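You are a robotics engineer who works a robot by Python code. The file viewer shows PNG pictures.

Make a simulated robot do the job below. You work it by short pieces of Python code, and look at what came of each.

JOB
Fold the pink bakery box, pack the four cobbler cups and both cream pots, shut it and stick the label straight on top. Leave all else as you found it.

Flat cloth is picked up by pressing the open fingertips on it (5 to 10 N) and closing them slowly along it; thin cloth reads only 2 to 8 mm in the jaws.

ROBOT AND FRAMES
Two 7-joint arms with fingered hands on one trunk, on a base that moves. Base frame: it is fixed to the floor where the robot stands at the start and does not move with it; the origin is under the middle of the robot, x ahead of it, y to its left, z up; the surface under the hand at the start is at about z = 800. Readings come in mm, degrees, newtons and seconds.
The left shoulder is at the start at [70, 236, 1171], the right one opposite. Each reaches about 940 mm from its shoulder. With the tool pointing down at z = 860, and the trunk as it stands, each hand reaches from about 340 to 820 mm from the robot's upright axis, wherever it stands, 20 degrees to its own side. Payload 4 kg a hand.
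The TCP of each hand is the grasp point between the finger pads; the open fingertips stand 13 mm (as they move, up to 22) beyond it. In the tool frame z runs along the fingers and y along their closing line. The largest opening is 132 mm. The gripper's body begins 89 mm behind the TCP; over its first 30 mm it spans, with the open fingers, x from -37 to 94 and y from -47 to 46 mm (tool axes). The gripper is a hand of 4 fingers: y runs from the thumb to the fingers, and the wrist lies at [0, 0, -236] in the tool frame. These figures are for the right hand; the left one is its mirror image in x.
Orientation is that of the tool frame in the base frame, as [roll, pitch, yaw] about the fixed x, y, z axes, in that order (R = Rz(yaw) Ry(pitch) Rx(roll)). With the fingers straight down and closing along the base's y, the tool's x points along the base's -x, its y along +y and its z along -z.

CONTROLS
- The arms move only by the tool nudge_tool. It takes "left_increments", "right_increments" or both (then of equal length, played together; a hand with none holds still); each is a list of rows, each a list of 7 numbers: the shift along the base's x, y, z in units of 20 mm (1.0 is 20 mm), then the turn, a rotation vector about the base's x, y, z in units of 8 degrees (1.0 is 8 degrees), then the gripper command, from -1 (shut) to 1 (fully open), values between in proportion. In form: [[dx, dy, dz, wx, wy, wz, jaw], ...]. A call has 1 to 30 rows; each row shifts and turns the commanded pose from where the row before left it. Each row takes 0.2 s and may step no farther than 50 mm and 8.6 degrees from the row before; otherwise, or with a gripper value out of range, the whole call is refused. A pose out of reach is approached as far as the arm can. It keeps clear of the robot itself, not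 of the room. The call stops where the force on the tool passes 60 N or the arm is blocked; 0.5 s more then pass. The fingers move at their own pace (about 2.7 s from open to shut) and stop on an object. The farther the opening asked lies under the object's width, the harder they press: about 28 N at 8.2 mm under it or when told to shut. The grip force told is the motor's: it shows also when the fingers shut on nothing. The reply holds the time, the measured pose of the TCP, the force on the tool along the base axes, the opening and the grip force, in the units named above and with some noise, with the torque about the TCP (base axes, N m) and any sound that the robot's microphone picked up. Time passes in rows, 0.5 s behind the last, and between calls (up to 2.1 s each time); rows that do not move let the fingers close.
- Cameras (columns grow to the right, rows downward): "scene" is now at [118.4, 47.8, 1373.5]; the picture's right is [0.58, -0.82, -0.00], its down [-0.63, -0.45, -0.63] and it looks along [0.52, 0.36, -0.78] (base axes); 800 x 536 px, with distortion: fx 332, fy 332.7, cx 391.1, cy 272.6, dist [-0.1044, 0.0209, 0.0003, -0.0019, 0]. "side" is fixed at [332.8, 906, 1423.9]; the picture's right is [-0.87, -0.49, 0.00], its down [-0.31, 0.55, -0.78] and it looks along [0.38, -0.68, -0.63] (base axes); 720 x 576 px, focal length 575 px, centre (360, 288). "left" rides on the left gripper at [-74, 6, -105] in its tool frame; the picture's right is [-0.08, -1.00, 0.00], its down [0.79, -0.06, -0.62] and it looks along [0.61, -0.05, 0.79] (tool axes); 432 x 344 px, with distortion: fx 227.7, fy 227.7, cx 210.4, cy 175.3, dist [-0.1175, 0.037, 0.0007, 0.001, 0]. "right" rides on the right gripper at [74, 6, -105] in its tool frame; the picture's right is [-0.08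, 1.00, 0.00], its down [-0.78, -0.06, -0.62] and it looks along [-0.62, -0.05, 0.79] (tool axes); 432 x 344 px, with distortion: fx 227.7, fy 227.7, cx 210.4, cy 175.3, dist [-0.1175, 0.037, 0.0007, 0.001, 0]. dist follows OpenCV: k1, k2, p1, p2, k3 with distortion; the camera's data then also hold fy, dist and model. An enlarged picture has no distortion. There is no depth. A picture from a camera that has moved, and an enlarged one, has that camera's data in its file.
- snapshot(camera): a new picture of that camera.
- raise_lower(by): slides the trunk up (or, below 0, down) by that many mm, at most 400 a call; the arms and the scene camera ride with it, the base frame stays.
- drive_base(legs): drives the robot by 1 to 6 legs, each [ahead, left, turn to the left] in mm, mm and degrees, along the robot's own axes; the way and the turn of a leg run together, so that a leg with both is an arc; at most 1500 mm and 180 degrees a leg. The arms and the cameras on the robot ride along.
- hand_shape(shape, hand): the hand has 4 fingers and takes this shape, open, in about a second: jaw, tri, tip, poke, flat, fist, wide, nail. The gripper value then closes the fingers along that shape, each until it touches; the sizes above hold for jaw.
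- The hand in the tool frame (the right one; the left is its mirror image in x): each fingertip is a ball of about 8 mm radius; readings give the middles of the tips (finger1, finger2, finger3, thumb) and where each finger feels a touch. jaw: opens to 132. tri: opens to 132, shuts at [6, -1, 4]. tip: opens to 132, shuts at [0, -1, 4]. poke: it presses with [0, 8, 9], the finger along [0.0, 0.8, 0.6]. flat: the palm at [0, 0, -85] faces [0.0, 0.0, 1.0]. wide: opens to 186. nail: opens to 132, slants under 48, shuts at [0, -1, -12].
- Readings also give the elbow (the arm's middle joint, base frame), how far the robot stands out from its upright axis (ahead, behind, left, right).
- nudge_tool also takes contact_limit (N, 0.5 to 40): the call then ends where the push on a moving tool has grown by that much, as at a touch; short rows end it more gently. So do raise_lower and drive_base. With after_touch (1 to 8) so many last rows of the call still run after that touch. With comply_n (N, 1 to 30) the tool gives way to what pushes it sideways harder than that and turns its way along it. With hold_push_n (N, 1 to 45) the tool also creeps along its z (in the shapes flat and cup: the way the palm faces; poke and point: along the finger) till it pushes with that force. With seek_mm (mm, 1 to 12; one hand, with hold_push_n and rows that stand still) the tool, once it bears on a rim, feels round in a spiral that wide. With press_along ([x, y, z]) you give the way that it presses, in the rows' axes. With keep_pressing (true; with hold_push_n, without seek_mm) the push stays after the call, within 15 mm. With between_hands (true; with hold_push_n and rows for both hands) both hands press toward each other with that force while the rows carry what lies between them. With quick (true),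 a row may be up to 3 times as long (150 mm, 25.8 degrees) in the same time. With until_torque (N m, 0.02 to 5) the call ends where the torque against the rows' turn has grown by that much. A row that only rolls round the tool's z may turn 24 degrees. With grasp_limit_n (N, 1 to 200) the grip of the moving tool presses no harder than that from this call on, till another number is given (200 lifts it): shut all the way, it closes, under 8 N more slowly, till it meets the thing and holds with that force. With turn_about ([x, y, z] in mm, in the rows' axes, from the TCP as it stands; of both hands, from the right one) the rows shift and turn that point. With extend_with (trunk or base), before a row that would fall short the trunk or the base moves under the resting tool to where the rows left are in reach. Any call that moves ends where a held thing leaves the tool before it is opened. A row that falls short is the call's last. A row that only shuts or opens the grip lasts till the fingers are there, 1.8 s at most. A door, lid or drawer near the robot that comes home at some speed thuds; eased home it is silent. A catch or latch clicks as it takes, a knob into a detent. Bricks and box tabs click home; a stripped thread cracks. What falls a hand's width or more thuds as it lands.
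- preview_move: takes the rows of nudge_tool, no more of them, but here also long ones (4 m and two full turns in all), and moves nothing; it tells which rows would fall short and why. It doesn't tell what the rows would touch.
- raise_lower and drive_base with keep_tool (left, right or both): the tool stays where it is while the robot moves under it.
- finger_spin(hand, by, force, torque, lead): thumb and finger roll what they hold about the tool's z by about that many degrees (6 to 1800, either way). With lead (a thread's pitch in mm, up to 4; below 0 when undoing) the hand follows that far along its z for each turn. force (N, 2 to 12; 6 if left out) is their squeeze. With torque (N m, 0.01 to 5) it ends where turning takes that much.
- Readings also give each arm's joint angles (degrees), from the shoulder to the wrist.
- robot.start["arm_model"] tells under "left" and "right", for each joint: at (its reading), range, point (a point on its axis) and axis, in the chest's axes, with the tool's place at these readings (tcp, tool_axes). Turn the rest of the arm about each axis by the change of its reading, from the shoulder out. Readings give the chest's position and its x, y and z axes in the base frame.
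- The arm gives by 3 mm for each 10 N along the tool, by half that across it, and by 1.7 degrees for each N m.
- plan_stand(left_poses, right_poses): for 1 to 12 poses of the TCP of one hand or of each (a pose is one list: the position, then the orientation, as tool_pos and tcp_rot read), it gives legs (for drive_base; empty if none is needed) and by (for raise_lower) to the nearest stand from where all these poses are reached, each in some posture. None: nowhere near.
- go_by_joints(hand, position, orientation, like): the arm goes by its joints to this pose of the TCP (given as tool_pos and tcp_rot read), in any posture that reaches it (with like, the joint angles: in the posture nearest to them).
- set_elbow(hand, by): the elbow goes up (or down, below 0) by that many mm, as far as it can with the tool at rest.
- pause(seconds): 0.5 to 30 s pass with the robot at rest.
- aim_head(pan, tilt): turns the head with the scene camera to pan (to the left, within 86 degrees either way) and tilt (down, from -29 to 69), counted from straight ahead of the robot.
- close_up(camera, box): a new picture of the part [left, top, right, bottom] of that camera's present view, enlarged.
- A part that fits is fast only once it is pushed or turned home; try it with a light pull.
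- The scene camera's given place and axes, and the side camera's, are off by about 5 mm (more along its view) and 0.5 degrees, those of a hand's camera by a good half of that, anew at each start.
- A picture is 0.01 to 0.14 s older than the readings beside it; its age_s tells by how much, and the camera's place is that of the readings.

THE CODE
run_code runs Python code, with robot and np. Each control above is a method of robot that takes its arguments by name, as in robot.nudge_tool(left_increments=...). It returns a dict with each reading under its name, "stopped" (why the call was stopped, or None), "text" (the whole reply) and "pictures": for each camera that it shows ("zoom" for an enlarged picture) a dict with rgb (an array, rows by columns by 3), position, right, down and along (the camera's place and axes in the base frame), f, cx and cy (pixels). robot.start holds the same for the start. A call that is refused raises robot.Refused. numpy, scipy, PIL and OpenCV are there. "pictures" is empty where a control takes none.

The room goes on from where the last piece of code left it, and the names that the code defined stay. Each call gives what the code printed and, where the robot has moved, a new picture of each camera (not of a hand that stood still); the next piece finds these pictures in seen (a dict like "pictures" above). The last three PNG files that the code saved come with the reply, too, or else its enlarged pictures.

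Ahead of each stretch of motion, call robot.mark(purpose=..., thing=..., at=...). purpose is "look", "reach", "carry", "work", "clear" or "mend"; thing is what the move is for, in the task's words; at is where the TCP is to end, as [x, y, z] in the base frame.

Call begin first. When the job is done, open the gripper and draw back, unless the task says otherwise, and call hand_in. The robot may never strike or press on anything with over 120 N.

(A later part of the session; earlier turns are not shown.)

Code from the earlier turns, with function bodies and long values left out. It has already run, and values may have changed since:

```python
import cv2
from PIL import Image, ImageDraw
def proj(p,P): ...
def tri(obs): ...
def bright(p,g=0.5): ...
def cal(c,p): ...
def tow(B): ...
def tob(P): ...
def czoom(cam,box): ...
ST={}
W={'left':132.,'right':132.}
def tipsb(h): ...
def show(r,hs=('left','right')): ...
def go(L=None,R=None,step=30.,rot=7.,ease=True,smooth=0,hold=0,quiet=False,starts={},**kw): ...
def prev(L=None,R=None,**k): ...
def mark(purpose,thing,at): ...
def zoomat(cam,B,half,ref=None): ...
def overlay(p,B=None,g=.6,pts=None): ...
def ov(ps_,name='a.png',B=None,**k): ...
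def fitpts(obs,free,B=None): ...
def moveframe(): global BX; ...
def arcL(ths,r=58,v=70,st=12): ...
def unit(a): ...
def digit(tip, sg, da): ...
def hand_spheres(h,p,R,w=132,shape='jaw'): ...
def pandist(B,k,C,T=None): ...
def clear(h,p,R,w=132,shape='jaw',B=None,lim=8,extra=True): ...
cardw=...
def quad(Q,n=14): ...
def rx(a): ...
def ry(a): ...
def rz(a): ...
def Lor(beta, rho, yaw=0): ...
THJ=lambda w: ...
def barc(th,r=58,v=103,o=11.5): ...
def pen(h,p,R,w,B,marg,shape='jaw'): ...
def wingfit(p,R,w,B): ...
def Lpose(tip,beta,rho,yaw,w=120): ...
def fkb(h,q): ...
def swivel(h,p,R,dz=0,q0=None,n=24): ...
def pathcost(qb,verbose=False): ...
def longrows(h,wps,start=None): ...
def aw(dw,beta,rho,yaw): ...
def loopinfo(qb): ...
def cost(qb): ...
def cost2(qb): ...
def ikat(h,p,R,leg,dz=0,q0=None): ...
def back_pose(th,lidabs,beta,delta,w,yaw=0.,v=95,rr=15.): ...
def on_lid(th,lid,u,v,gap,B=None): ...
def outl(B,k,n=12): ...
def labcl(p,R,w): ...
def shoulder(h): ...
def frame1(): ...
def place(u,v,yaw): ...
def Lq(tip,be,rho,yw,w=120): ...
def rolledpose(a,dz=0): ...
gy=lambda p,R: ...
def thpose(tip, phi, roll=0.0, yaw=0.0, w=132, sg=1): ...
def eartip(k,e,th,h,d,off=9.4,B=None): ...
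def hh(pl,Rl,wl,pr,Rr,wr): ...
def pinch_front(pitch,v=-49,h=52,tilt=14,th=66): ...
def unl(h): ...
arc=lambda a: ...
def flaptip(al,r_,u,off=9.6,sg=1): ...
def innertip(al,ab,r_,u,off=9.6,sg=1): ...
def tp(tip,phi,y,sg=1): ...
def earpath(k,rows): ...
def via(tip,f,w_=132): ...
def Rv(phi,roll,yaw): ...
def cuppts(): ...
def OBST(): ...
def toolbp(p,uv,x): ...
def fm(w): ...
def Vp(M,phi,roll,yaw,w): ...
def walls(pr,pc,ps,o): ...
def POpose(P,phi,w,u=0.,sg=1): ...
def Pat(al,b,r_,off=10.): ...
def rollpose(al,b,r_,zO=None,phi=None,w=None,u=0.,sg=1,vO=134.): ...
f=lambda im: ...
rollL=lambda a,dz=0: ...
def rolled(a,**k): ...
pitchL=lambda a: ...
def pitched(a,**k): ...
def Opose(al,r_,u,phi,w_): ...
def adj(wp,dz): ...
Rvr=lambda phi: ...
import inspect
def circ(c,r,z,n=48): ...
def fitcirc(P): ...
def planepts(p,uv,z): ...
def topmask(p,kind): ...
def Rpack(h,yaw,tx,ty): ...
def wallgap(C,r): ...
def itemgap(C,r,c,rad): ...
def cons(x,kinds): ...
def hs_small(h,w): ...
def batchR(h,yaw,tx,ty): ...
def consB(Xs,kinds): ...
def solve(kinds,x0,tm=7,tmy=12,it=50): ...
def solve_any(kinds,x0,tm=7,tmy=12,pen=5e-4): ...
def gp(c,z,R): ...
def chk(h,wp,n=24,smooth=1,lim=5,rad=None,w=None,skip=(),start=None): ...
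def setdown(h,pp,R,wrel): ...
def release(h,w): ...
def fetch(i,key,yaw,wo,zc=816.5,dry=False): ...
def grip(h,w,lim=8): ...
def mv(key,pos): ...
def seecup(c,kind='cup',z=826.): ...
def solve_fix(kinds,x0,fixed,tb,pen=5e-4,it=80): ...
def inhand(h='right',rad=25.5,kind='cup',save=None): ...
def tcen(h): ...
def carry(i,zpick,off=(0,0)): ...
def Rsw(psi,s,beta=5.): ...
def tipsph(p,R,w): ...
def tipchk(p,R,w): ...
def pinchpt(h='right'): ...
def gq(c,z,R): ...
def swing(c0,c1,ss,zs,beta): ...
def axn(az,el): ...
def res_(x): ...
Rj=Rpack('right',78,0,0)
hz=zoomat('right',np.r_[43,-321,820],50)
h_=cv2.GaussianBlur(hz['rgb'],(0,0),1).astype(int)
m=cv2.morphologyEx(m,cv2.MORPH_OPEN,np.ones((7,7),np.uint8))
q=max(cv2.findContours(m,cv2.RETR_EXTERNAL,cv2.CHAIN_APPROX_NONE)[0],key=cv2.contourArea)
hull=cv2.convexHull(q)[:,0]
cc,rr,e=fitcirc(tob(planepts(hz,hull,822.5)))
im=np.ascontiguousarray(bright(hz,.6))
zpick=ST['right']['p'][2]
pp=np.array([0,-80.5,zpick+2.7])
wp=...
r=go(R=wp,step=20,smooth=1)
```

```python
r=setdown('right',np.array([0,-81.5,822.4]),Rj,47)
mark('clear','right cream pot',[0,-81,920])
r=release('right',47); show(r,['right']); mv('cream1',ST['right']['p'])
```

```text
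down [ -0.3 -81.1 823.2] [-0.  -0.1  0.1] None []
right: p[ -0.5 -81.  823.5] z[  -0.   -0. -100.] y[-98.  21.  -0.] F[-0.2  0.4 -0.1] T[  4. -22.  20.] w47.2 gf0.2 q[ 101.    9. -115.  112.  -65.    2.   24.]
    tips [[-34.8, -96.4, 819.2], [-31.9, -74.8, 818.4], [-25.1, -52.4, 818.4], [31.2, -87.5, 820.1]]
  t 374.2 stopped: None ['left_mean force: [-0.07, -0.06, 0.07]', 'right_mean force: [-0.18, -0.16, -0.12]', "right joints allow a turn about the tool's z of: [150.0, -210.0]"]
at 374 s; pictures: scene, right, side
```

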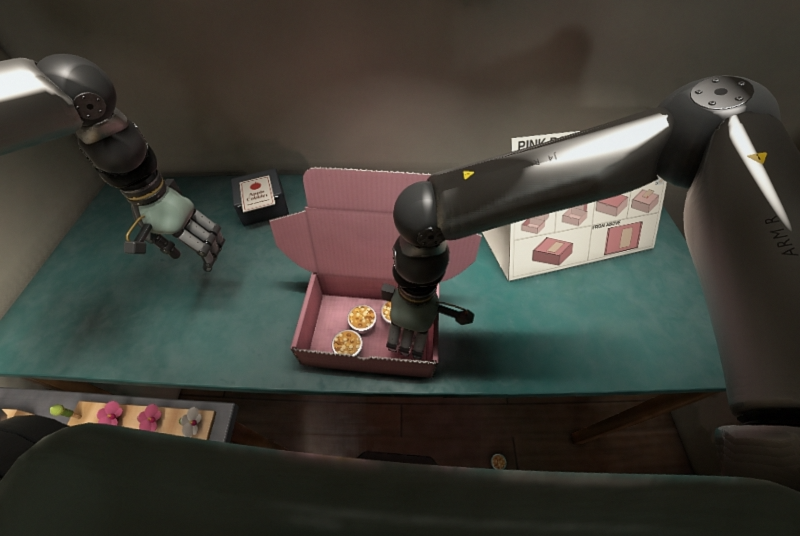

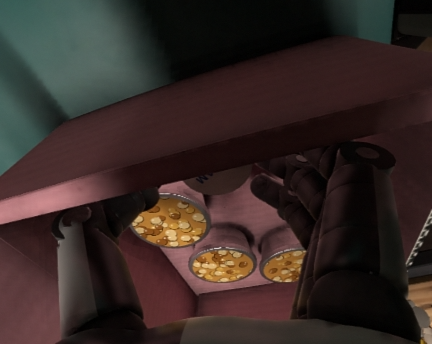

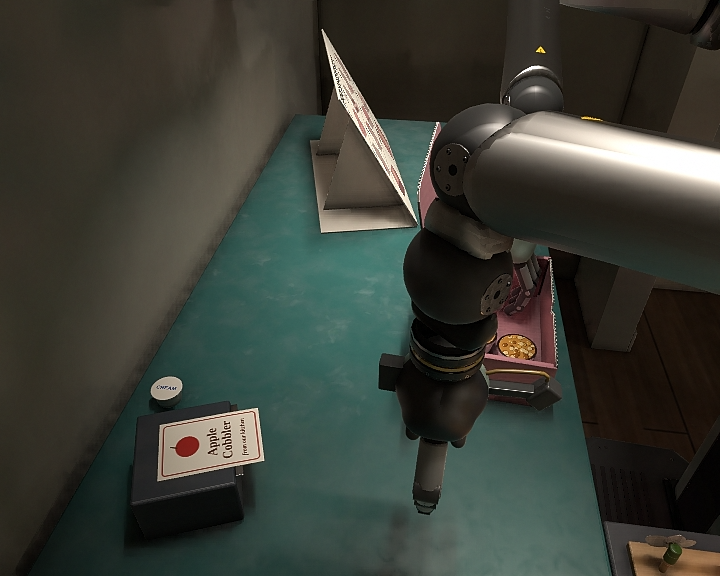

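```python
sA=czoom('side',[110,365,290,545]); cA=czoom('scene',[215,160,305,235]); lA=czoom('left',[115,205,255,315])
Image.fromarray(np.hstack([bright(sA,.55),np.pad(bright(cA,.55),((0,576-cA['rgb'].shape[0]),(0,0),(0,0)))])).save('a.png')
Image.fromarray(cv2.resize(bright(lA,.55),None,fx=2,fy=2,interpolation=cv2.INTER_CUBIC)).save('b.png')
s_=cal('side',robot.snapshot(camera='side')['pictures']['side']); p0_=cal('scene',robot.snapshot(camera='scene')['pictures']['scene'])
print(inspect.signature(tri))
sF=czoom('side',[590,480,720,576]); cF=czoom('scene',[0,370,260,470])
Image.fromarray(np.hstack([bright(sF,.5),np.pad(bright(cF,.5),((0,576-cF['rgb'].shape[0]),(0,0),(0,0)))])).save('c.png')
```

```text
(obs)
at 374 s; pictures: a.png, b.png, c.png
```

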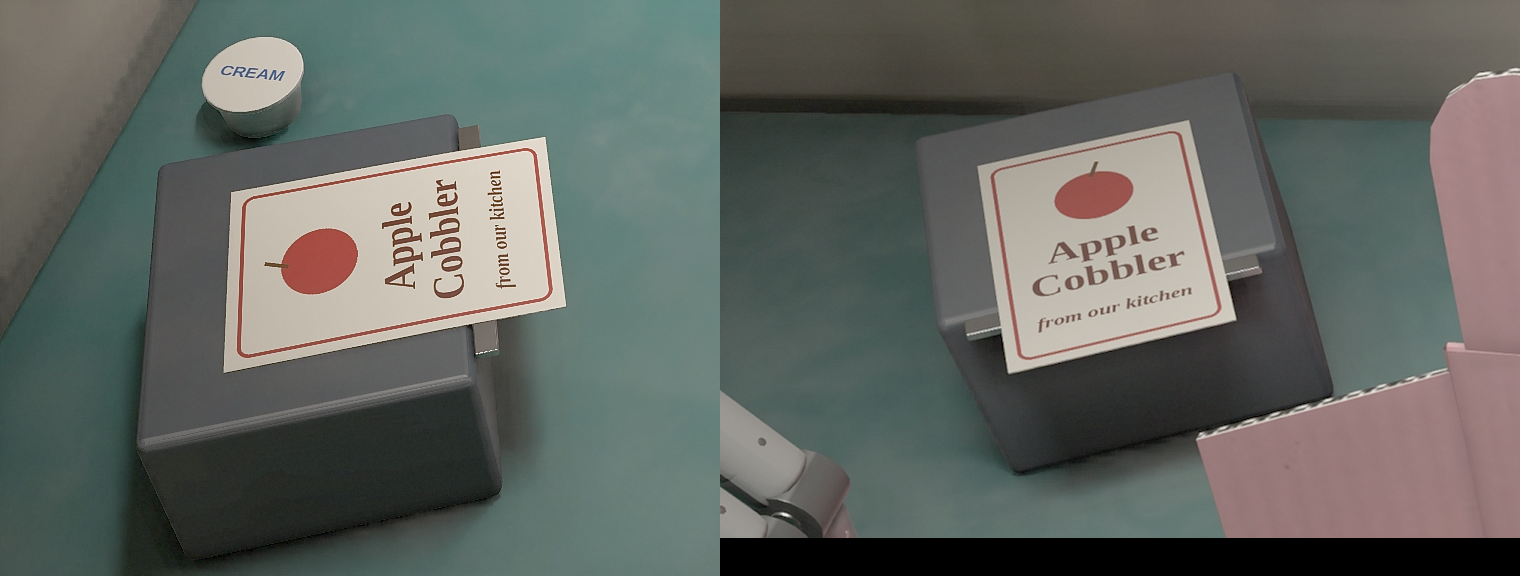

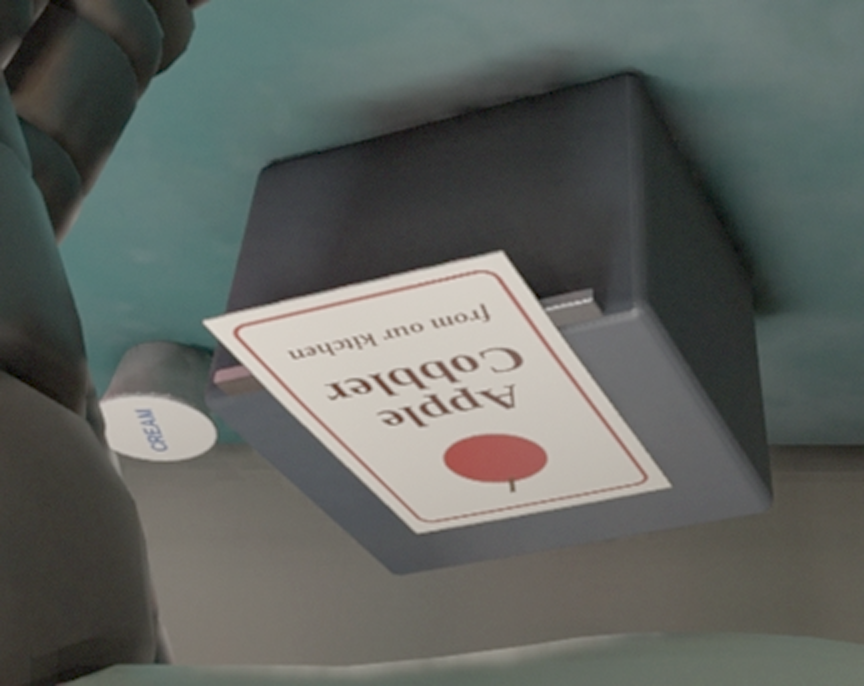

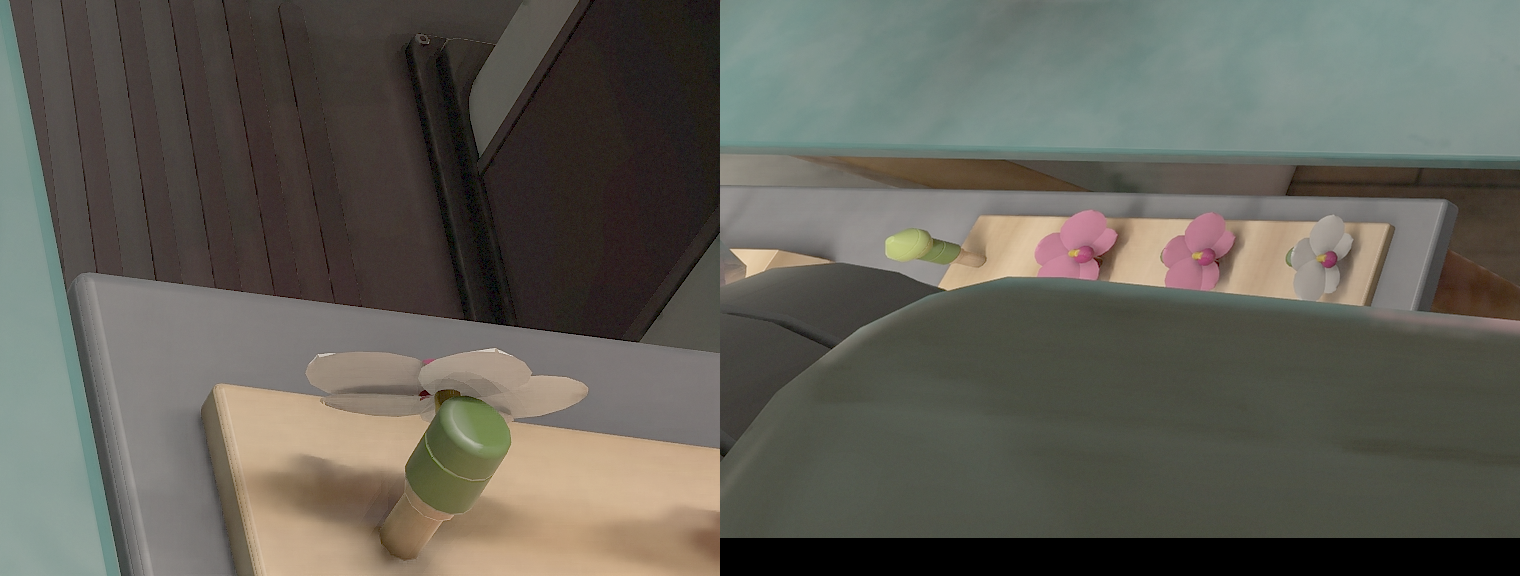

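```python
def tri3(obs):
    A=np.zeros((3,3));b=np.zeros(3);L=[]
    for p,uv in obs:
        d=(uv[0]-p['cx'])/p['f']*np.array(p['right'])+(uv[1]-p['cy'])/p['f']*np.array(p['down'])+np.array(p['along']); d/=np.linalg.norm(d); M=np.eye(3)-np.outer(d,d); A+=M; b+=M@p['position']; L.append((M,p['position']))
    x=np.linalg.solve(A,b); return tob(x),[round(float(np.linalg.norm(M@(x-o))),1) for M,o in L]
S=lambda x,y:(x-720,y)
pts={'lab NR':[(sA,(545,137)),(cA,S(1237,321)),(lA,(101.5,160.5))],'lab NL':[(sA,(566,306)),(cA,S(1008,373)),(lA,(251,125.5))],
'lab FR':[(sA,(231,192)),(cA,S(1189,121)),(lA,(208.5,266.5))],'lab FL':[(sA,(223,372)),(cA,S(977,166)),(lA,(335.5,243.5))],
'd top NL':[(sA,(473,383)),(cA,S(940,328)),(lA,(320,156))],'d top FL':[(sA,(138,447)),(cA,S(917,140)),(lA,(385,254))],'d top FR':[(sA,(160,166)),(cA,S(1236,72)),(lA,(198,287))],'d top NR':[(sA,(457,116)),(cA,S(1282,248))],
'd bot NL':[(sA,(500,493)),(cA,S(1015,473)),(lA,(317,36))],'d bot NR':[(cA,S(1332,392)),(lA,(131,83))],'cream2':[(sA,(253,74)),(lA,(79,214))],'flower table':[(sF,(82,277)),(cF,S(1452,203))],'flower':[(sF,(430,365)),(cF,S(1328,258))]}
PT={}
for k,o in pts.items(): PT[k],e=tri3(o); print(k,PT[k].round(1),e)
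print(tob(planepts(sA,[[200,0],[0,345]],799.3)))
```

```text
lab NR [274.7 264.  873.3] [2.2, 2.6, 4.1]
lab NL [241.  332.6 874.1] [1.9, 2.5, 3.8]
lab FR [376.7 313.5 874.6] [2.0, 2.7, 4.1]
lab FL [343.3 381.8 875.1] [1.7, 2.6, 3.8]
d top NL [262.  365.5 872.8] [1.2, 3.2, 3.9]
d top FL [358.2 411.3 872.7] [1.5, 2.6, 3.7]
d top FR [409.8 306.7 872.1] [2.1, 2.8, 4.3]
d top NR [311.7 257.4 871.6] [0.9, 0.9]
d bot NL [262.  365.5 801.3] [1.6, 2.7, 3.8]
d bot NR [321.8 262.1 793.9] [0.9, 0.9]
cream2 [422.9 225.2 827.2] [2.6, 2.6]
flower table [-156.8  247.2  752.6] [1.2, 1.2]
flower [-206.3  287.   807.5] [0.2, 0.2]
[[486.3 165.1 799.3]
 [472.5 347.3 799.3]]
at 374 s; pictures: none, as the robot has not moved
```

```python
K2=[('c','right'),('c','right'),('c','right'),('p','right'),('p','left'),('c','right')]
fx=[[41.3,-44.8,0,0,0],[20.5,19.6,0,0,0],[-36.6,39.5,0,0,0],[-.5,-81,80,0,0]]
def one(yaw,tx,ty,i=4):
    U,V=np.meshgrid(np.arange(-55,56,1.),np.arange(40,95,1.)); X=np.tile(np.r_[np.ravel(fx),0,0,yaw,tx,ty,-39,-39,0,1,0,0],(U.size,1)); X[:,20]=U.ravel(); X[:,21]=V.ravel()
    n0=sum(7+2*j for j in range(4)); m=consB(X,K2)[:,n0:n0+15].min(1); k=m.argmax(); return round(m[k],1),X[k,20:22].tolist()
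for ty in (0,10):
    print(ty,[(y,one(y,0,ty)) for y in (-110,-95,-80,-65,50,60,70,80,90)])
c2=np.array([426.5,219.5])
for ty in (10,14):
  for leg,dz in (([70,0,0],0),([90,0,0],0),([60,0,-5],0),([70,0,-5],0)):
    R=Rpack('left',0,0,ty); print(ty,leg,ikat('left',gp(c2,815.5,R),R,leg,dz))
for ah in (-40,-70,-100):
    print(ah,[ikat('left',np.array([7,81,z]),Rpack('left',y,0,10),[ah,0,0],0) for y,z in ((75,823),(75,920))])
```

```text
0 [(-110, (np.float64(-8.3), [19.0, 72.0])), (-95, (np.float64(-6.9), [15.0, 83.0])), (-80, (np.float64(-4.0), [13.0, 91.0])), (-65, (np.float64(-2.1), [16.0, 80.0])), (50, (np.float64(-7.8), [-15.0, 74.0])), (60, (np.float64(-4.7), [-18.0, 79.0])), (70, (np.float64(-1.8), [-13.0, 85.0])), (80, (np.float64(2.3), [5.0, 85.0])), (90, (np.float64(2.4), [9.0, 78.0]))]
10 [(-110, (np.float64(-11.0), [20.0, 67.0])), (-95, (np.float64(-9.9), [18.0, 76.0])), (-80, (np.float64(-5.5), [16.0, 85.0])), (-65, (np.float64(-4.5), [15.0, 75.0])), (50, (np.float64(-4.7), [-14.0, 77.0])), (60, (np.float64(-2.8), [-14.0, 84.0])), (70, (np.float64(-0.7), [10.0, 88.0])), (80, (np.float64(2.1), [8.0, 85.0])), (90, (np.float64(3.6), [8.0, 80.0]))]
10 [70, 0, 0] (np.float64(0.0), [90.0, 9.0, -139.0, 25.0, -52.0, 38.0, 34.0])
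10 [90, 0, 0] (np.float64(0.0), [89.0, 16.0, -117.0, 33.0, -64.0, 18.0, 23.0])
10 [60, 0, -5] (np.float64(0.0), [90.0, 18.0, -128.0, 27.0, -59.0, 29.0, 26.0])
10 [70, 0, -5] (np.float64(0.0), [89.0, 22.0, -118.0, 33.0, -63.0, 20.0, 22.0])
14 [70, 0, 0] (np.float64(0.0), [88.0, 16.0, -112.0, 31.0, -62.0, 14.0, 21.0])
14 [90, 0, 0] (np.float64(0.0), [90.0, 23.0, -111.0, 46.0, -61.0, 8.0, 26.0])
14 [60, 0, -5] (np.float64(0.0), [90.0, 26.0, -114.0, 40.0, -60.0, 13.0, 24.0])
14 [70, 0, -5] (np.float64(0.0), [89.0, 29.0, -109.0, 45.0, -62.0, 8.0, 24.0])
-40 [(np.float64(0.0), [105.0, 22.0, -124.0, 113.0, -69.0, -0.0, 162.0]), (np.float64(0.0), [121.0, 23.0, -124.0, 118.0, -69.0, 13.0, 163.0])]
-70 [(np.float64(0.0), [105.0, 22.0, -123.0, 107.0, -69.0, 1.0, 157.0]), (np.float64(0.0), [120.0, 22.0, -124.0, 112.0, -69.0, 14.0, 158.0])]
-100 [(np.float64(0.0), [104.0, 20.0, -123.0, 100.0, -69.0, 3.0, 152.0]), (np.float64(0.0), [119.0, 20.0, -125.0, 105.0, -69.0, 16.0, 154.0])]
at 374 s; pictures: none, as the robot has not moved
```

```python
def dispts():
    q=np.array([[262,364,872.5],[358,410,872.5],[410,305,872.5],[313,258,872.5]]); P=[quad(q,20)]
    for i in range(4):
        a_,b_=q[i],q[(i+1)%4]; P.append(quad(np.array([a_,b_,b_-[0,0,73],a_-[0,0,73]]),14))
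    return np.vstack(P)
DISP=tow(dispts()); lab=tow(np.array([PT['lab FR'],PT['lab FL'],PT['lab NL'],PT['lab NR']])-[0,1.5,0])
def OBST(): return {'label':tob(quad(lab)),'disp':tob(DISP),'card':tob(quad(cardw,30)),**cuppts()}
p0=ST['right']['p']; RL2=Rpack('left',0,0,12)
Rw=[(p0+[0,0,30],None,47,20),(np.array([0,-82,912]),None,47),(np.array([-8,-150,932]),Rpack('right',70,0,0),52),(np.array([-40,-400,935]),Rpack('right',20,0,0),78)]
Lw=[(np.array([150,325,940]),Rpack('left',0,0,6),60),(np.array([270,270,935]),RL2,60)]
chk('right',Rw,lim=3,skip=('cream1',)); chk('left',Lw,lim=10); prev(L=Lw,R=Rw,step=38,smooth=1)
mark('reach','far cream pot',gp(c2,815.5,RL2))
r=go(L=Lw,R=Rw,step=38,smooth=1)
r=robot.drive_base(legs=[[75,0,0]]); show(r); print(r['robot x, y, heading'])
```

```text
every row is in reach
left fingertips at the last pose, as now bent (base frame): [[646.0, 538.0, 926.0], [667.0, 546.0, 931.0], [689.0, 552.0, 936.0], [645.0, 618.0, 933.0]]
right fingertips at the last pose, as now bent (base frame): [[519.0, -138.0, 930.0], [537.0, -123.0, 930.0], [556.0, -111.0, 930.0], [576.0, -175.0, 932.0]]
left: p[270.3 268.5 933.7] z[ 20.  -0. -98.] y[  -0. -100.   -0.] F[0.3 0.4 0.8] T[ 22.   4. -10.] w59.4 gf0.0 q[ 112.   38. -124.   74.  -65.   15.   36.]
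    tips [[248.8, 230.2, 924.7], [271.1, 231.7, 928.6], [294.4, 231.6, 933.5], [270.6, 307.4, 930.7]]
right: p[ -40.2 -399.6  934.5] z[  -0.    0. -100.] y[-35.  94.   0.] F[ 0.7 -0.3 -0.1] T[ 17. -47.   0.] w76.1 gf0.0 q[ 127.   70. -122.  137.  -83.   10.   44.]
    tips [[-78.1, -364.8, 929.6], [-56.4, -356.6, 929.5], [-34.0, -347.3, 930.0], [-23.3, -444.5, 930.9]]
  t 378.0 stopped: None ["left joints allow a turn about the tool's z of: [220.0, -140.0]", "right joints allow a turn about the tool's z of: [120.0, -210.0]"]
left: p[343.4 269.2 935.7] z[ 20.  -0. -98.] y[  -0. -100.   -0.] F[-0.  -0.4  0.2] T[-34. -42. -40.] w59.4 gf0.0 q[ 112.   38. -124.   74.  -65.   15.   36.]
    tips [[321.9, 230.9, 926.7], [344.2, 232.4, 930.6], [367.5, 232.3, 935.5], [343.7, 308.1, 932.7]]
right: p[  33.2 -399.   934.2] z[  -0.    0. -100.] y[-35.  94.   0.] F[-0.7 -0.1  0.9] T[-28. -23. -10.] w76.1 gf0.0 q[ 127.   70. -122.  137.  -83.   10.   44.]
    tips [[-4.7, -364.1, 929.3], [17.0, -356.0, 929.2], [39.4, -346.6, 929.7], [50.0, -443.9, 930.6]]
  t 379.7 stopped: None []
[177.2, 73.0, 17.6]
at 380 s; pictures: scene, right, left, side
```

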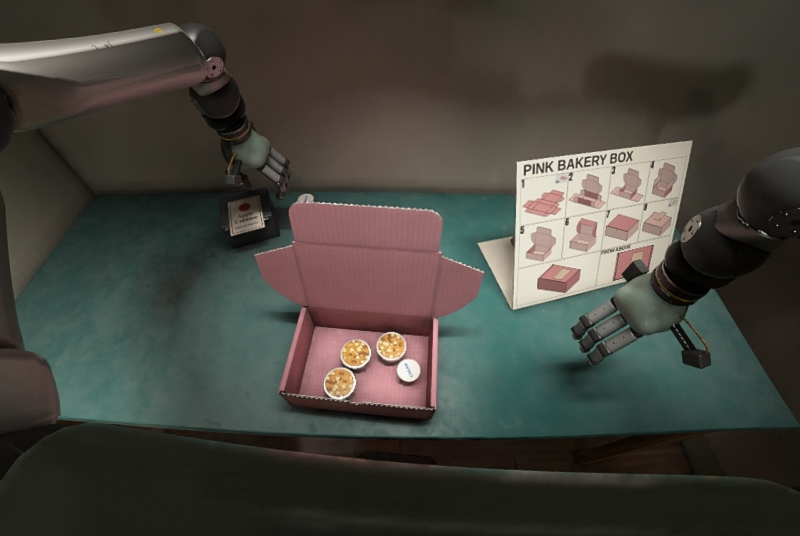

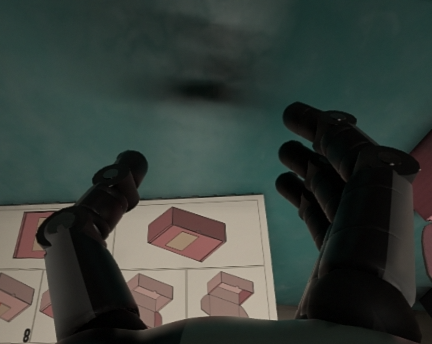

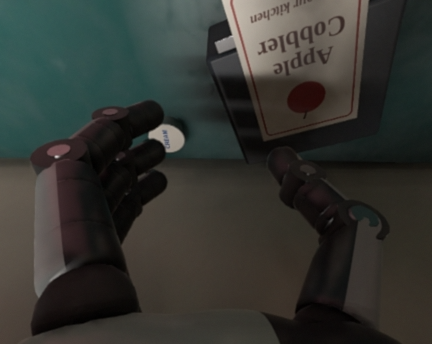

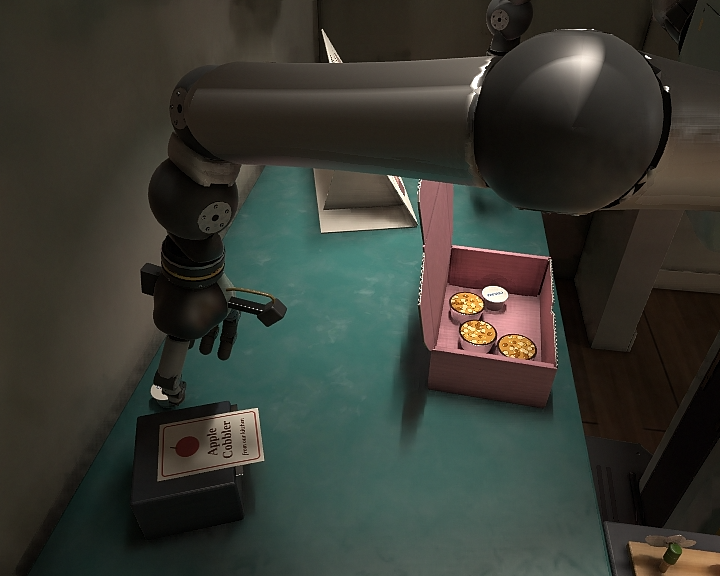

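```python
pg=gp(c2,815.5,RL2)
wp=[(pg+[-22,8,95],RL2,60),(pg+[-6,0,55],RL2,60,24),(pg+[-3,0,32],RL2,60,18)]
chk('left',wp+[(pg,RL2,60)],lim=10,skip=('cream2',)); prev(L=wp+[(pg,RL2,60)],smooth=1)
r=go(L=wp,step=30,smooth=1)
def seepot(h,c):
    hz=zoomat(h,np.r_[c[:2],820],50); h_=cv2.GaussianBlur(hz['rgb'],(0,0),1).astype(int); m=((h_[...,0]>h_[...,1]*1.0)&(h_[...,0]>0.45*h_[...,0].max())).astype(np.uint8); m=cv2.morphologyEx(m,cv2.MORPH_OPEN,np.ones((7,7),np.uint8))
    q=max(cv2.findContours(m,cv2.RETR_EXTERNAL,cv2.CHAIN_APPROX_NONE)[0],key=cv2.contourArea); hull=cv2.convexHull(q)[:,0]; cc,rr,e=fitcirc(tob(planepts(hz,hull,822.5))); print(cc,2*rr,e)
    im=np.ascontiguousarray(bright(hz,.6)); cv2.polylines(im,[hull],True,(0,255,0),1); Image.fromarray(im).save('a.png'); return cc
cc=seepot('left',c2)
lp=cal('left',robot.snapshot(camera='left')['pictures']['left']); print(proj(lp,tow(tipsb('left'))))
```

```text
(18, [421.0, 220.0, 861.0], ['disp:tht 28'])
(19, [422.0, 220.0, 856.0], ['disp:tht 25'])
(20, [423.0, 220.0, 850.0], ['disp:tht 22'])
(21, [424.0, 220.0, 842.0], ['disp:thp 17'])
(22, [424.0, 220.0, 833.0], ['disp:thp 14'])
(23, [425.0, 220.0, 825.0], ['table:f-23d 8', 'disp:thp 14'])
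(24, [426.0, 220.0, 820.0], ['table:f-23d 3', 'disp:thp 14'])
every row is in reach
left fingertips at the last pose, as now bent (base frame): [[811.0, 536.0, 809.0], [833.0, 544.0, 814.0], [854.0, 551.0, 818.0], [810.0, 617.0, 816.0]]
left: p[424.3 216.8 850.5] z[ 21.   1. -98.] y[   0. -100.   -1.] F[ 0.4 -0.3 -0.5] T[ -6. -19.   0.] w59.4 gf0.0 q[  96.   17. -126.   41.  -58.   23.   32.]
    tips [[403.0, 178.5, 841.1], [425.3, 180.0, 845.2], [448.5, 179.9, 850.3], [424.6, 255.7, 847.7]]
  t 382.1 stopped: None ["left joints allow a turn about the tool's z of: [220.0, -180.0]"]
[430.3 211.7] 22.553249266664665 0.8431351062063843
[[138.7 112.6]
 [145.5 149.2]
 [148.8 181.1]
 [275.7 160.3]]
at 382 s; pictures: scene, left, side, a.png
```

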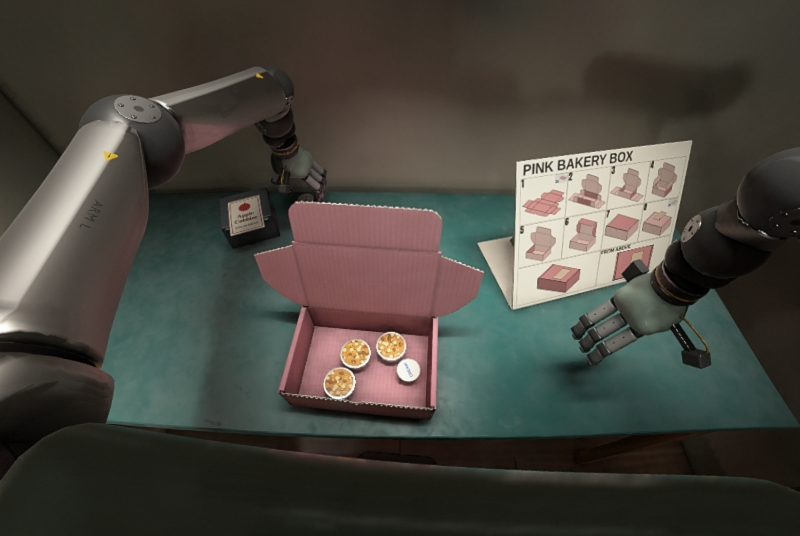

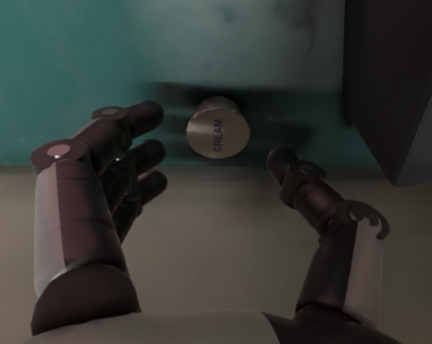

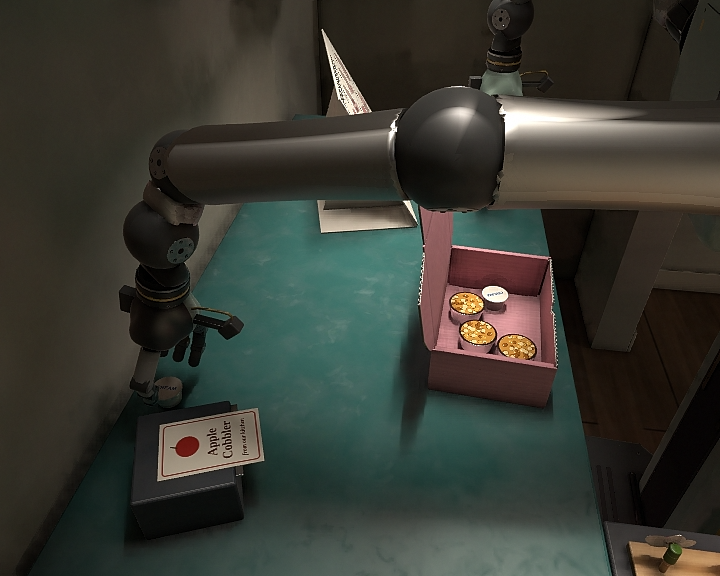

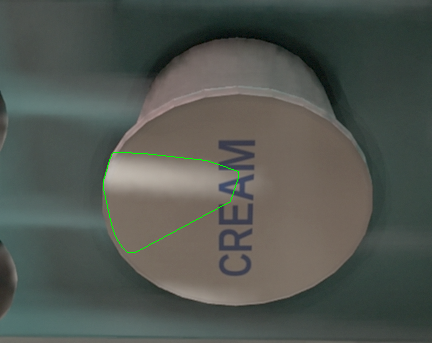

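```python
hz=zoomat('left',np.r_[c2,820],50); k=hz['rgb'].shape[1]/100
cc,rr,e=fitcirc(tob(planepts(hz,np.array([[103,190],[372,190],[237,94],[237,305],[140,122],[335,122]])-np.array([5.5,1.5])*k,822.5))); print(cc,2*rr,e)
c2n=(cc*2+c2)/3; pg=gp(c2n,815.8,RL2); print(pg)
r=go(L=[(pg+[0,0,10],RL2,58,14),(pg,RL2,54,8)],hold=1); print(pinchpt('left'))
```

```text
[429.6 218.9] 41.93868707420432 0.1835141854512988
[427.7 219.1 820.2]
left: p[428.  221.4 819.8] z[ 21.  -1. -98.] y[  -0. -100.    1.] F[-0.7 -0.1 -1. ] T[-25. -13.  20.] w54.4 gf0.0 q[  92.   15. -127.   35.  -56.   25.   30.]
    tips [[406.7, 186.3, 809.8], [428.7, 186.8, 815.7], [451.8, 186.1, 820.5], [428.0, 258.7, 816.9]]
  t 383.3 stopped: None ["left joints allow a turn about the tool's z of: [220.0, -160.0]"]
[428.4 222.7 816.3]
at 383 s; pictures: scene, left, side, 665_zoom.png
```

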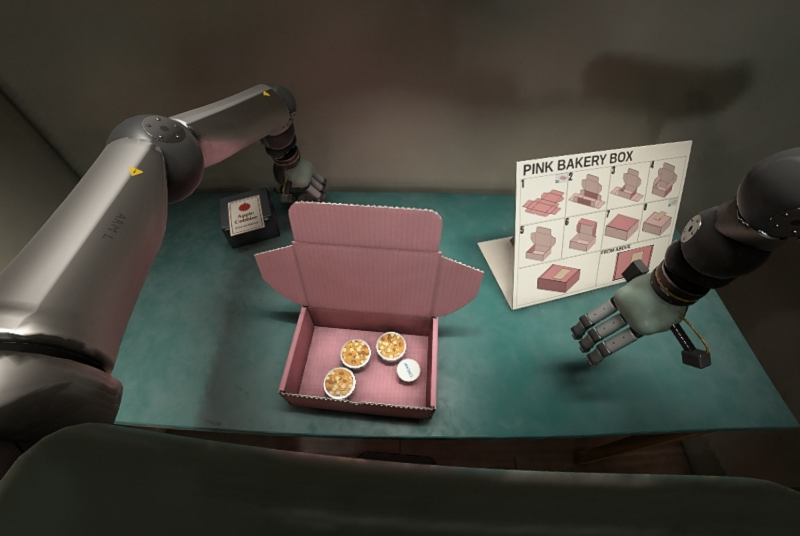

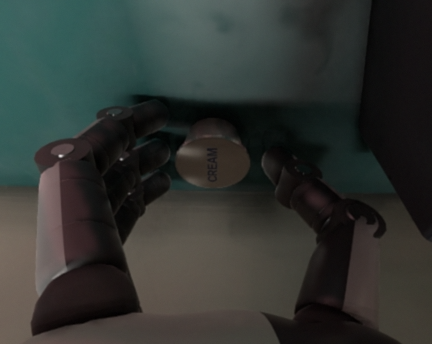

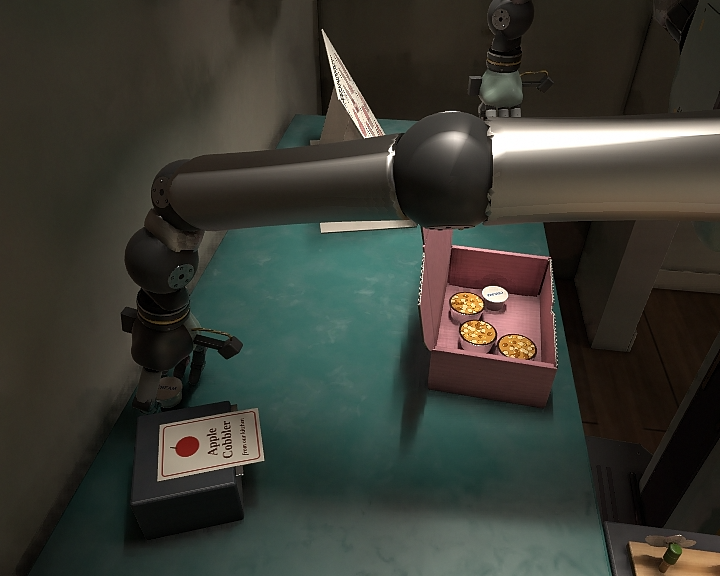

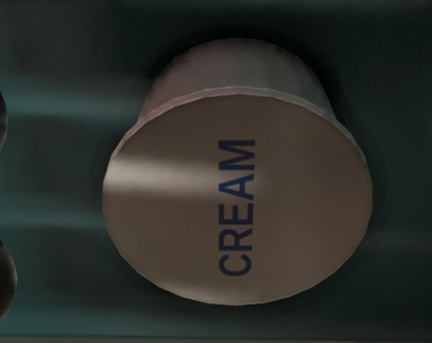

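```python
r=go(L=[(ST['left']['p']+[0.3,-2,0.3],None,48)],ease=False,quiet=True,grasp_limit_n=4)
r=grip('left',27,4); zpickL=ST['left']['p'][2]
mark('carry','far cream pot',[8,81,823])
r=go(L=[(ST['left']['p']+[-1,0,12],None,None)],step=6,ease=False)
```

```text
left: p[428.4 220.3 822.2] z[ 21.  -1. -98.] y[  -0. -100.    1.] F[-0.   0.3 -0.1] T[ -3. -10.  10.] w35.7 gf3.7 q[  92.   15. -127.   35.  -56.   25.   30.]
    tips [[407.1, 196.4, 813.1], [429.8, 192.6, 817.7], [451.7, 195.9, 823.6], [429.5, 246.4, 819.9]]
  t 385.1 stopped: None ['left_mean force: [-0.06, 0.22, -0.23]', 'left_touch: [-, [0.7, 20.4, 3.8], -, [0.3, -18.8, 2.4]]', 'right_mean force: [-0.19, -0.18, -0.07]', "left joints allow a turn about the tool's z of: [220.0, -160.0]"]
left: p[427.5 219.2 834.8] z[ 21.  -1. -98.] y[  -0. -100.    1.] F[ 0.7  0.6 -0.7] T[44.  7. 30.] w33.6 gf4.5 q[  93.   16. -127.   37.  -57.   25.   30.]
    tips [[406.2, 197.3, 825.7], [429.0, 191.4, 829.3], [451.3, 196.9, 835.1], [427.9, 245.0, 832.1]]
  t 386.1 stopped: None ['left_touch: [-, [1.1, 22.0, 4.3], -, [-0.3, -18.6, 2.4]]', "left joints allow a turn about the tool's z of: [220.0, -160.0]"]
at 386 s; pictures: scene, left, side
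```

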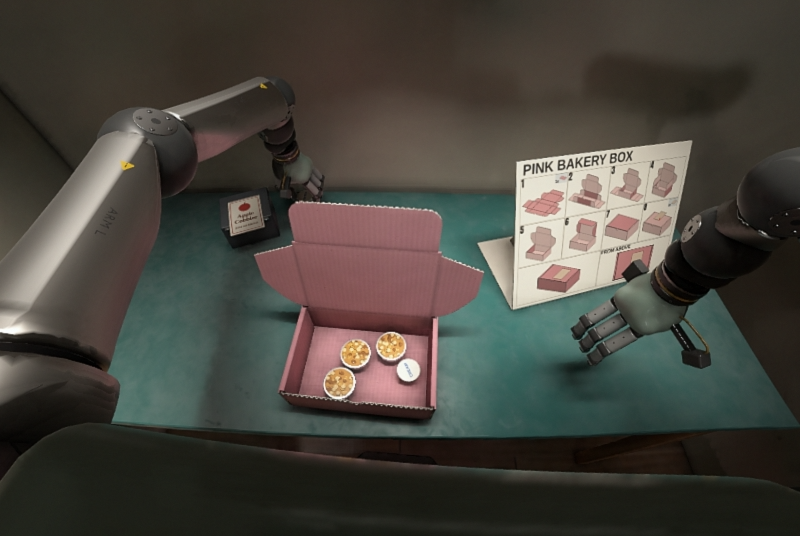

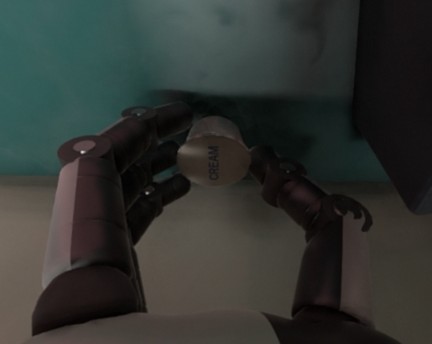

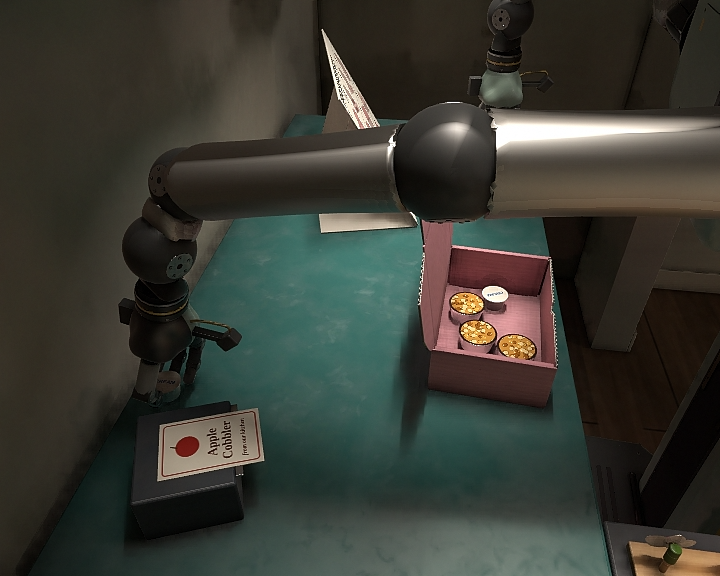

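```python
wp=[(np.array([418,220,885]),RL2,None),(np.array([405,232,912]),RL2,None),(np.array([370,272,918]),RL2,None)]
chk('left',wp,lim=10,w=36,skip=('cream2',),n=10)
r=go(L=wp,step=19,smooth=1)
if not r['stopped']:
    r=robot.drive_base(legs=[[-185,0,0]]); show(r); print(r['robot x, y, heading'])
```

```text
(0, [428.0, 219.0, 835.0], ['disp:thp 20'])
(1, [426.0, 219.0, 844.0], ['disp:thp 22'])
(2, [423.0, 220.0, 857.0], ['disp:thp 29'])
left: p[368.5 271.9 914.6] z[ 21.   1. -98.] y[   0. -100.   -1.] F[ 0.3 -0.5  0.3] T[-44.  -7.   0.] w33.5 gf4.0 q[ 106.   34. -121.   64.  -65.   15.   32.]
    tips [[347.2, 250.1, 905.3], [370.1, 244.2, 908.7], [392.3, 249.7, 914.6], [368.9, 297.8, 912.2]]
  t 388.4 stopped: None ['left_touch: [-, [0.6, 21.4, 3.7], -, [-0.2, -19.0, 2.5]]', "left joints allow a turn about the tool's z of: [210.0, -150.0]"]
left: p[189.5 271.8 914. ] z[ 21.   0. -98.] y[   0. -100.   -0.] F[-1.2 -0.2 -0.7] T[-13.  25.  20.] w33.5 gf3.9 q[ 106.   34. -121.   64.  -65.   15.   32.]
    tips [[168.2, 250.0, 904.7], [191.1, 244.1, 908.2], [213.4, 249.6, 914.1], [189.8, 297.7, 911.6]]
right: p[-141.5 -400.9  934.8] z[  -0.    0. -100.] y[-35.  94.   0.] F[ 0.1 -0.1  0.9] T[-32.  -1.  20.] w76.1 gf0.0 q[ 127.   70. -122.  137.  -83.   10.   44.]
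    tips [[-179.4, -366.1, 929.9], [-157.7, -357.9, 929.8], [-135.4, -348.6, 930.3], [-124.6, -445.8, 931.2]]
  t 390.5 stopped: None ['left_touch: [-, [0.8, 21.6, 3.5], -, [0.7, -18.9, 2.5]]']
[10.6, 16.6, 18.1]
at 391 s; pictures: scene, right, left, side
```

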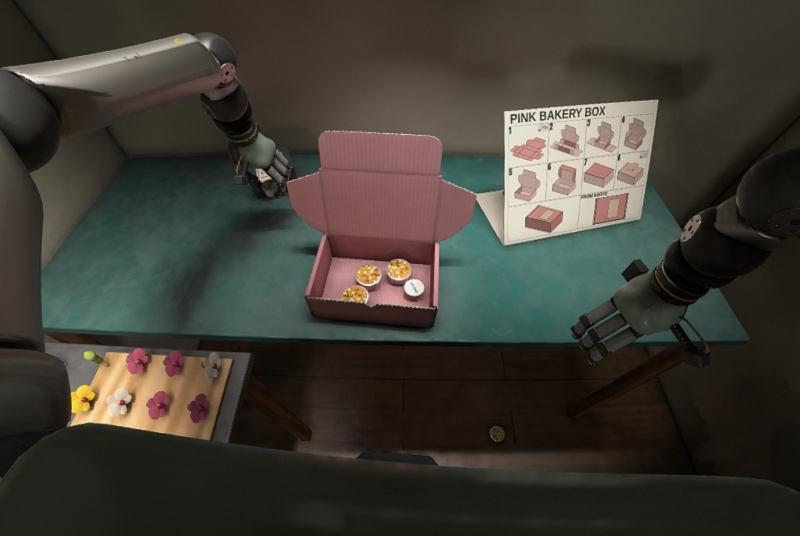

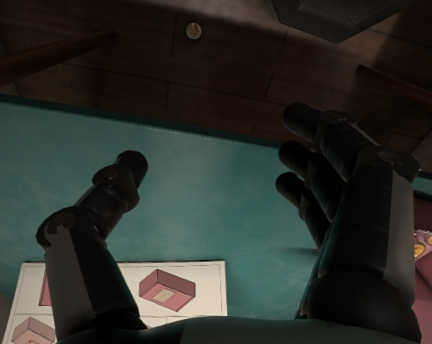

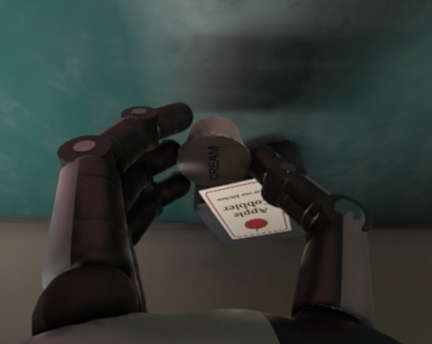

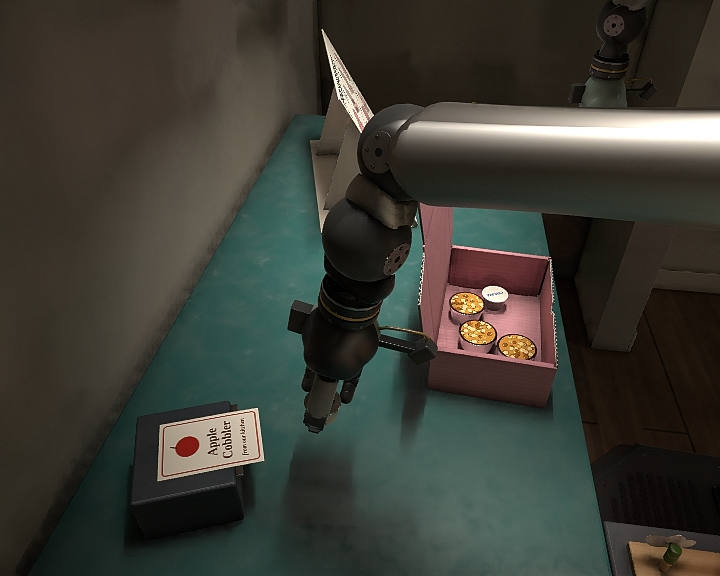

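```python
sc_=zoomat('scene',[0,0,850],80); ov([sc_],'a.png')
for k,c in (('cup1',[41,-45]),('cup2',[21,19]),('cup4',[-37,40])): seecup(c)
seecup([0,-81],'pot',825.3)
RL3=Rpack('left',88,0,12); pp=np.r_[np.array([8.5,81])-(RL3@[0.5,1.2,4.])[:2],zpickL+2.7]; print(pp)
wp=[(np.array([70,272,916]),Rpack('left',10,0,12),None),(np.array([8,255,918]),Rpack('left',38,0,12),None),(np.array([0,180,922]),Rpack('left',72,0,12),None),(np.r_[pp[0]-2,pp[1]+4,922],RL3,None),(np.r_[pp[:2],890],RL3,None,17),(pp+[0,0,30],RL3,None,16)]
chk('left',wp+[(pp,RL3,None)],lim=4,w=36,rad=20.7,n=26,skip=('cream2',)); print(clear('left',pp,RL3,45,lim=5)); prev(L=wp+[(pp,RL3,None)],step=20,smooth=1)
Image.fromarray(overlay(sc_)).save('b.png')
```

```text
seen [ 41.4 -44.9] 50.9 0.05
seen [20.7 19.5] 50.9 0.05
seen [-36.7  39.3] 50.6 0.07
seen [ -2.3 -80. ] 41.7 0.03
[  7.3  79.7 824.9]
(26, [7.0, 80.0, 825.0], ['cup2:f-23d 2'])
['back:f+23p 5i', 'iL:f+23d 5o', 'cup2:f-23d 4', 'cup4:thd 5']
every row is in reach
left fingertips at the last pose, as now bent (base frame): [[488.0, 308.0, 816.0], [488.0, 332.0, 820.0], [476.0, 351.0, 826.0], [436.0, 317.0, 823.0]]
at 391 s; pictures: scene, side, a.png, b.png
```

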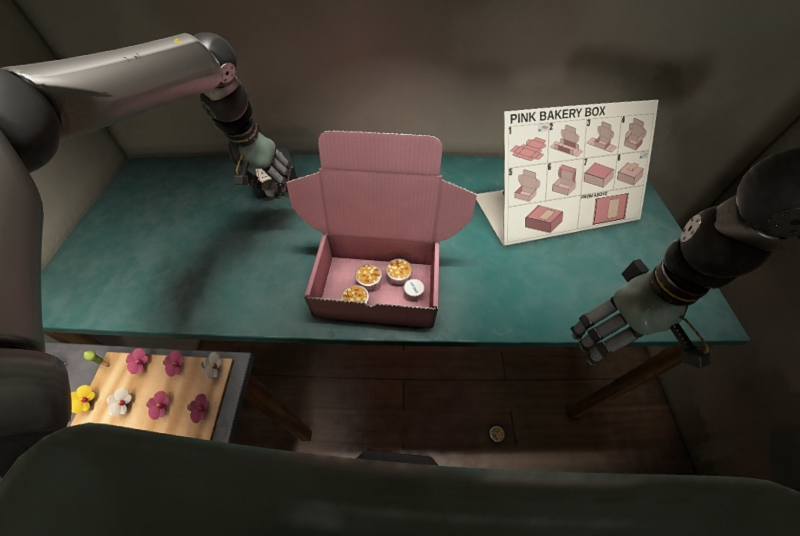

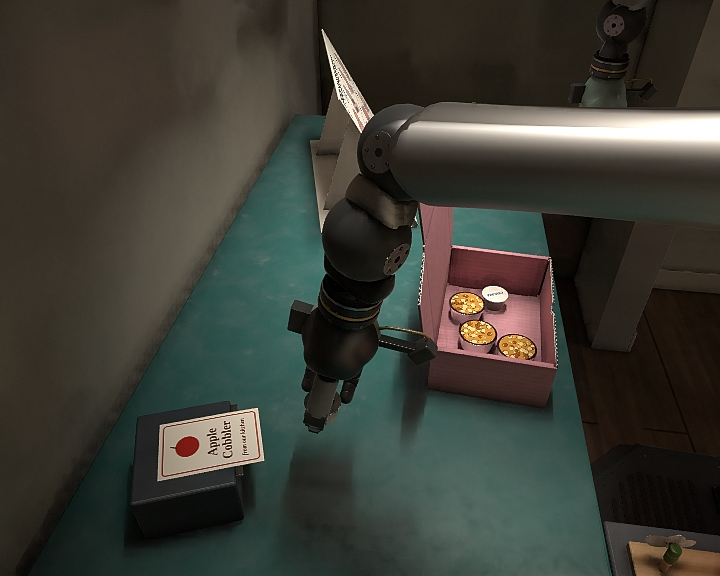

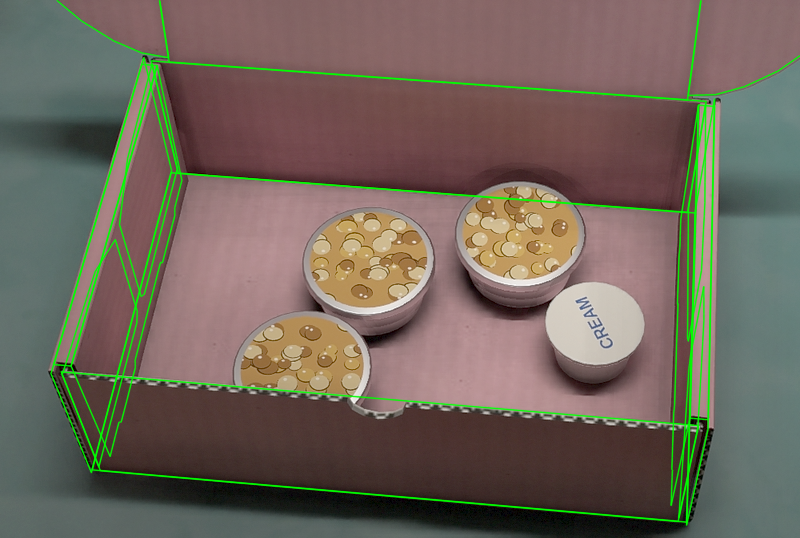

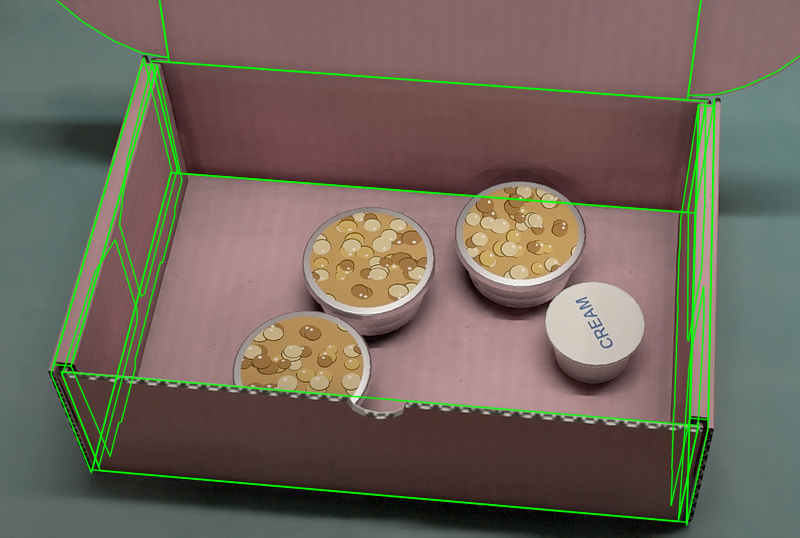

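```python
pp[1]=80.5; wp[-1]=(pp+[0,0,30],RL3,None,16)
r=go(L=wp,step=21,rot=6.5,smooth=1); print(pp)
```

```text
left: p[  5.7  79.9 855.5] z[  0.  21. -98.] y[100.  -3.  -0.] F[ 0.2 -0.4  0.3] T[21. 35.  0.] w33.5 gf3.8 q[ 108.   17. -124.   99.  -72.   10.  165.]
    tips [[26.8, 57.9, 846.1], [33.4, 80.6, 849.7], [28.6, 103.0, 855.6], [-20.2, 81.0, 853.1]]
  t 395.9 stopped: None ['left_touch: [-, [0.7, 21.5, 5.0], -, [-0.2, -19.5, 1.8]]', "left joints allow a turn about the tool's z of: [340.0, -10.0]"]
[  7.3  80.5 824.9]
at 396 s; pictures: scene, left, side
```

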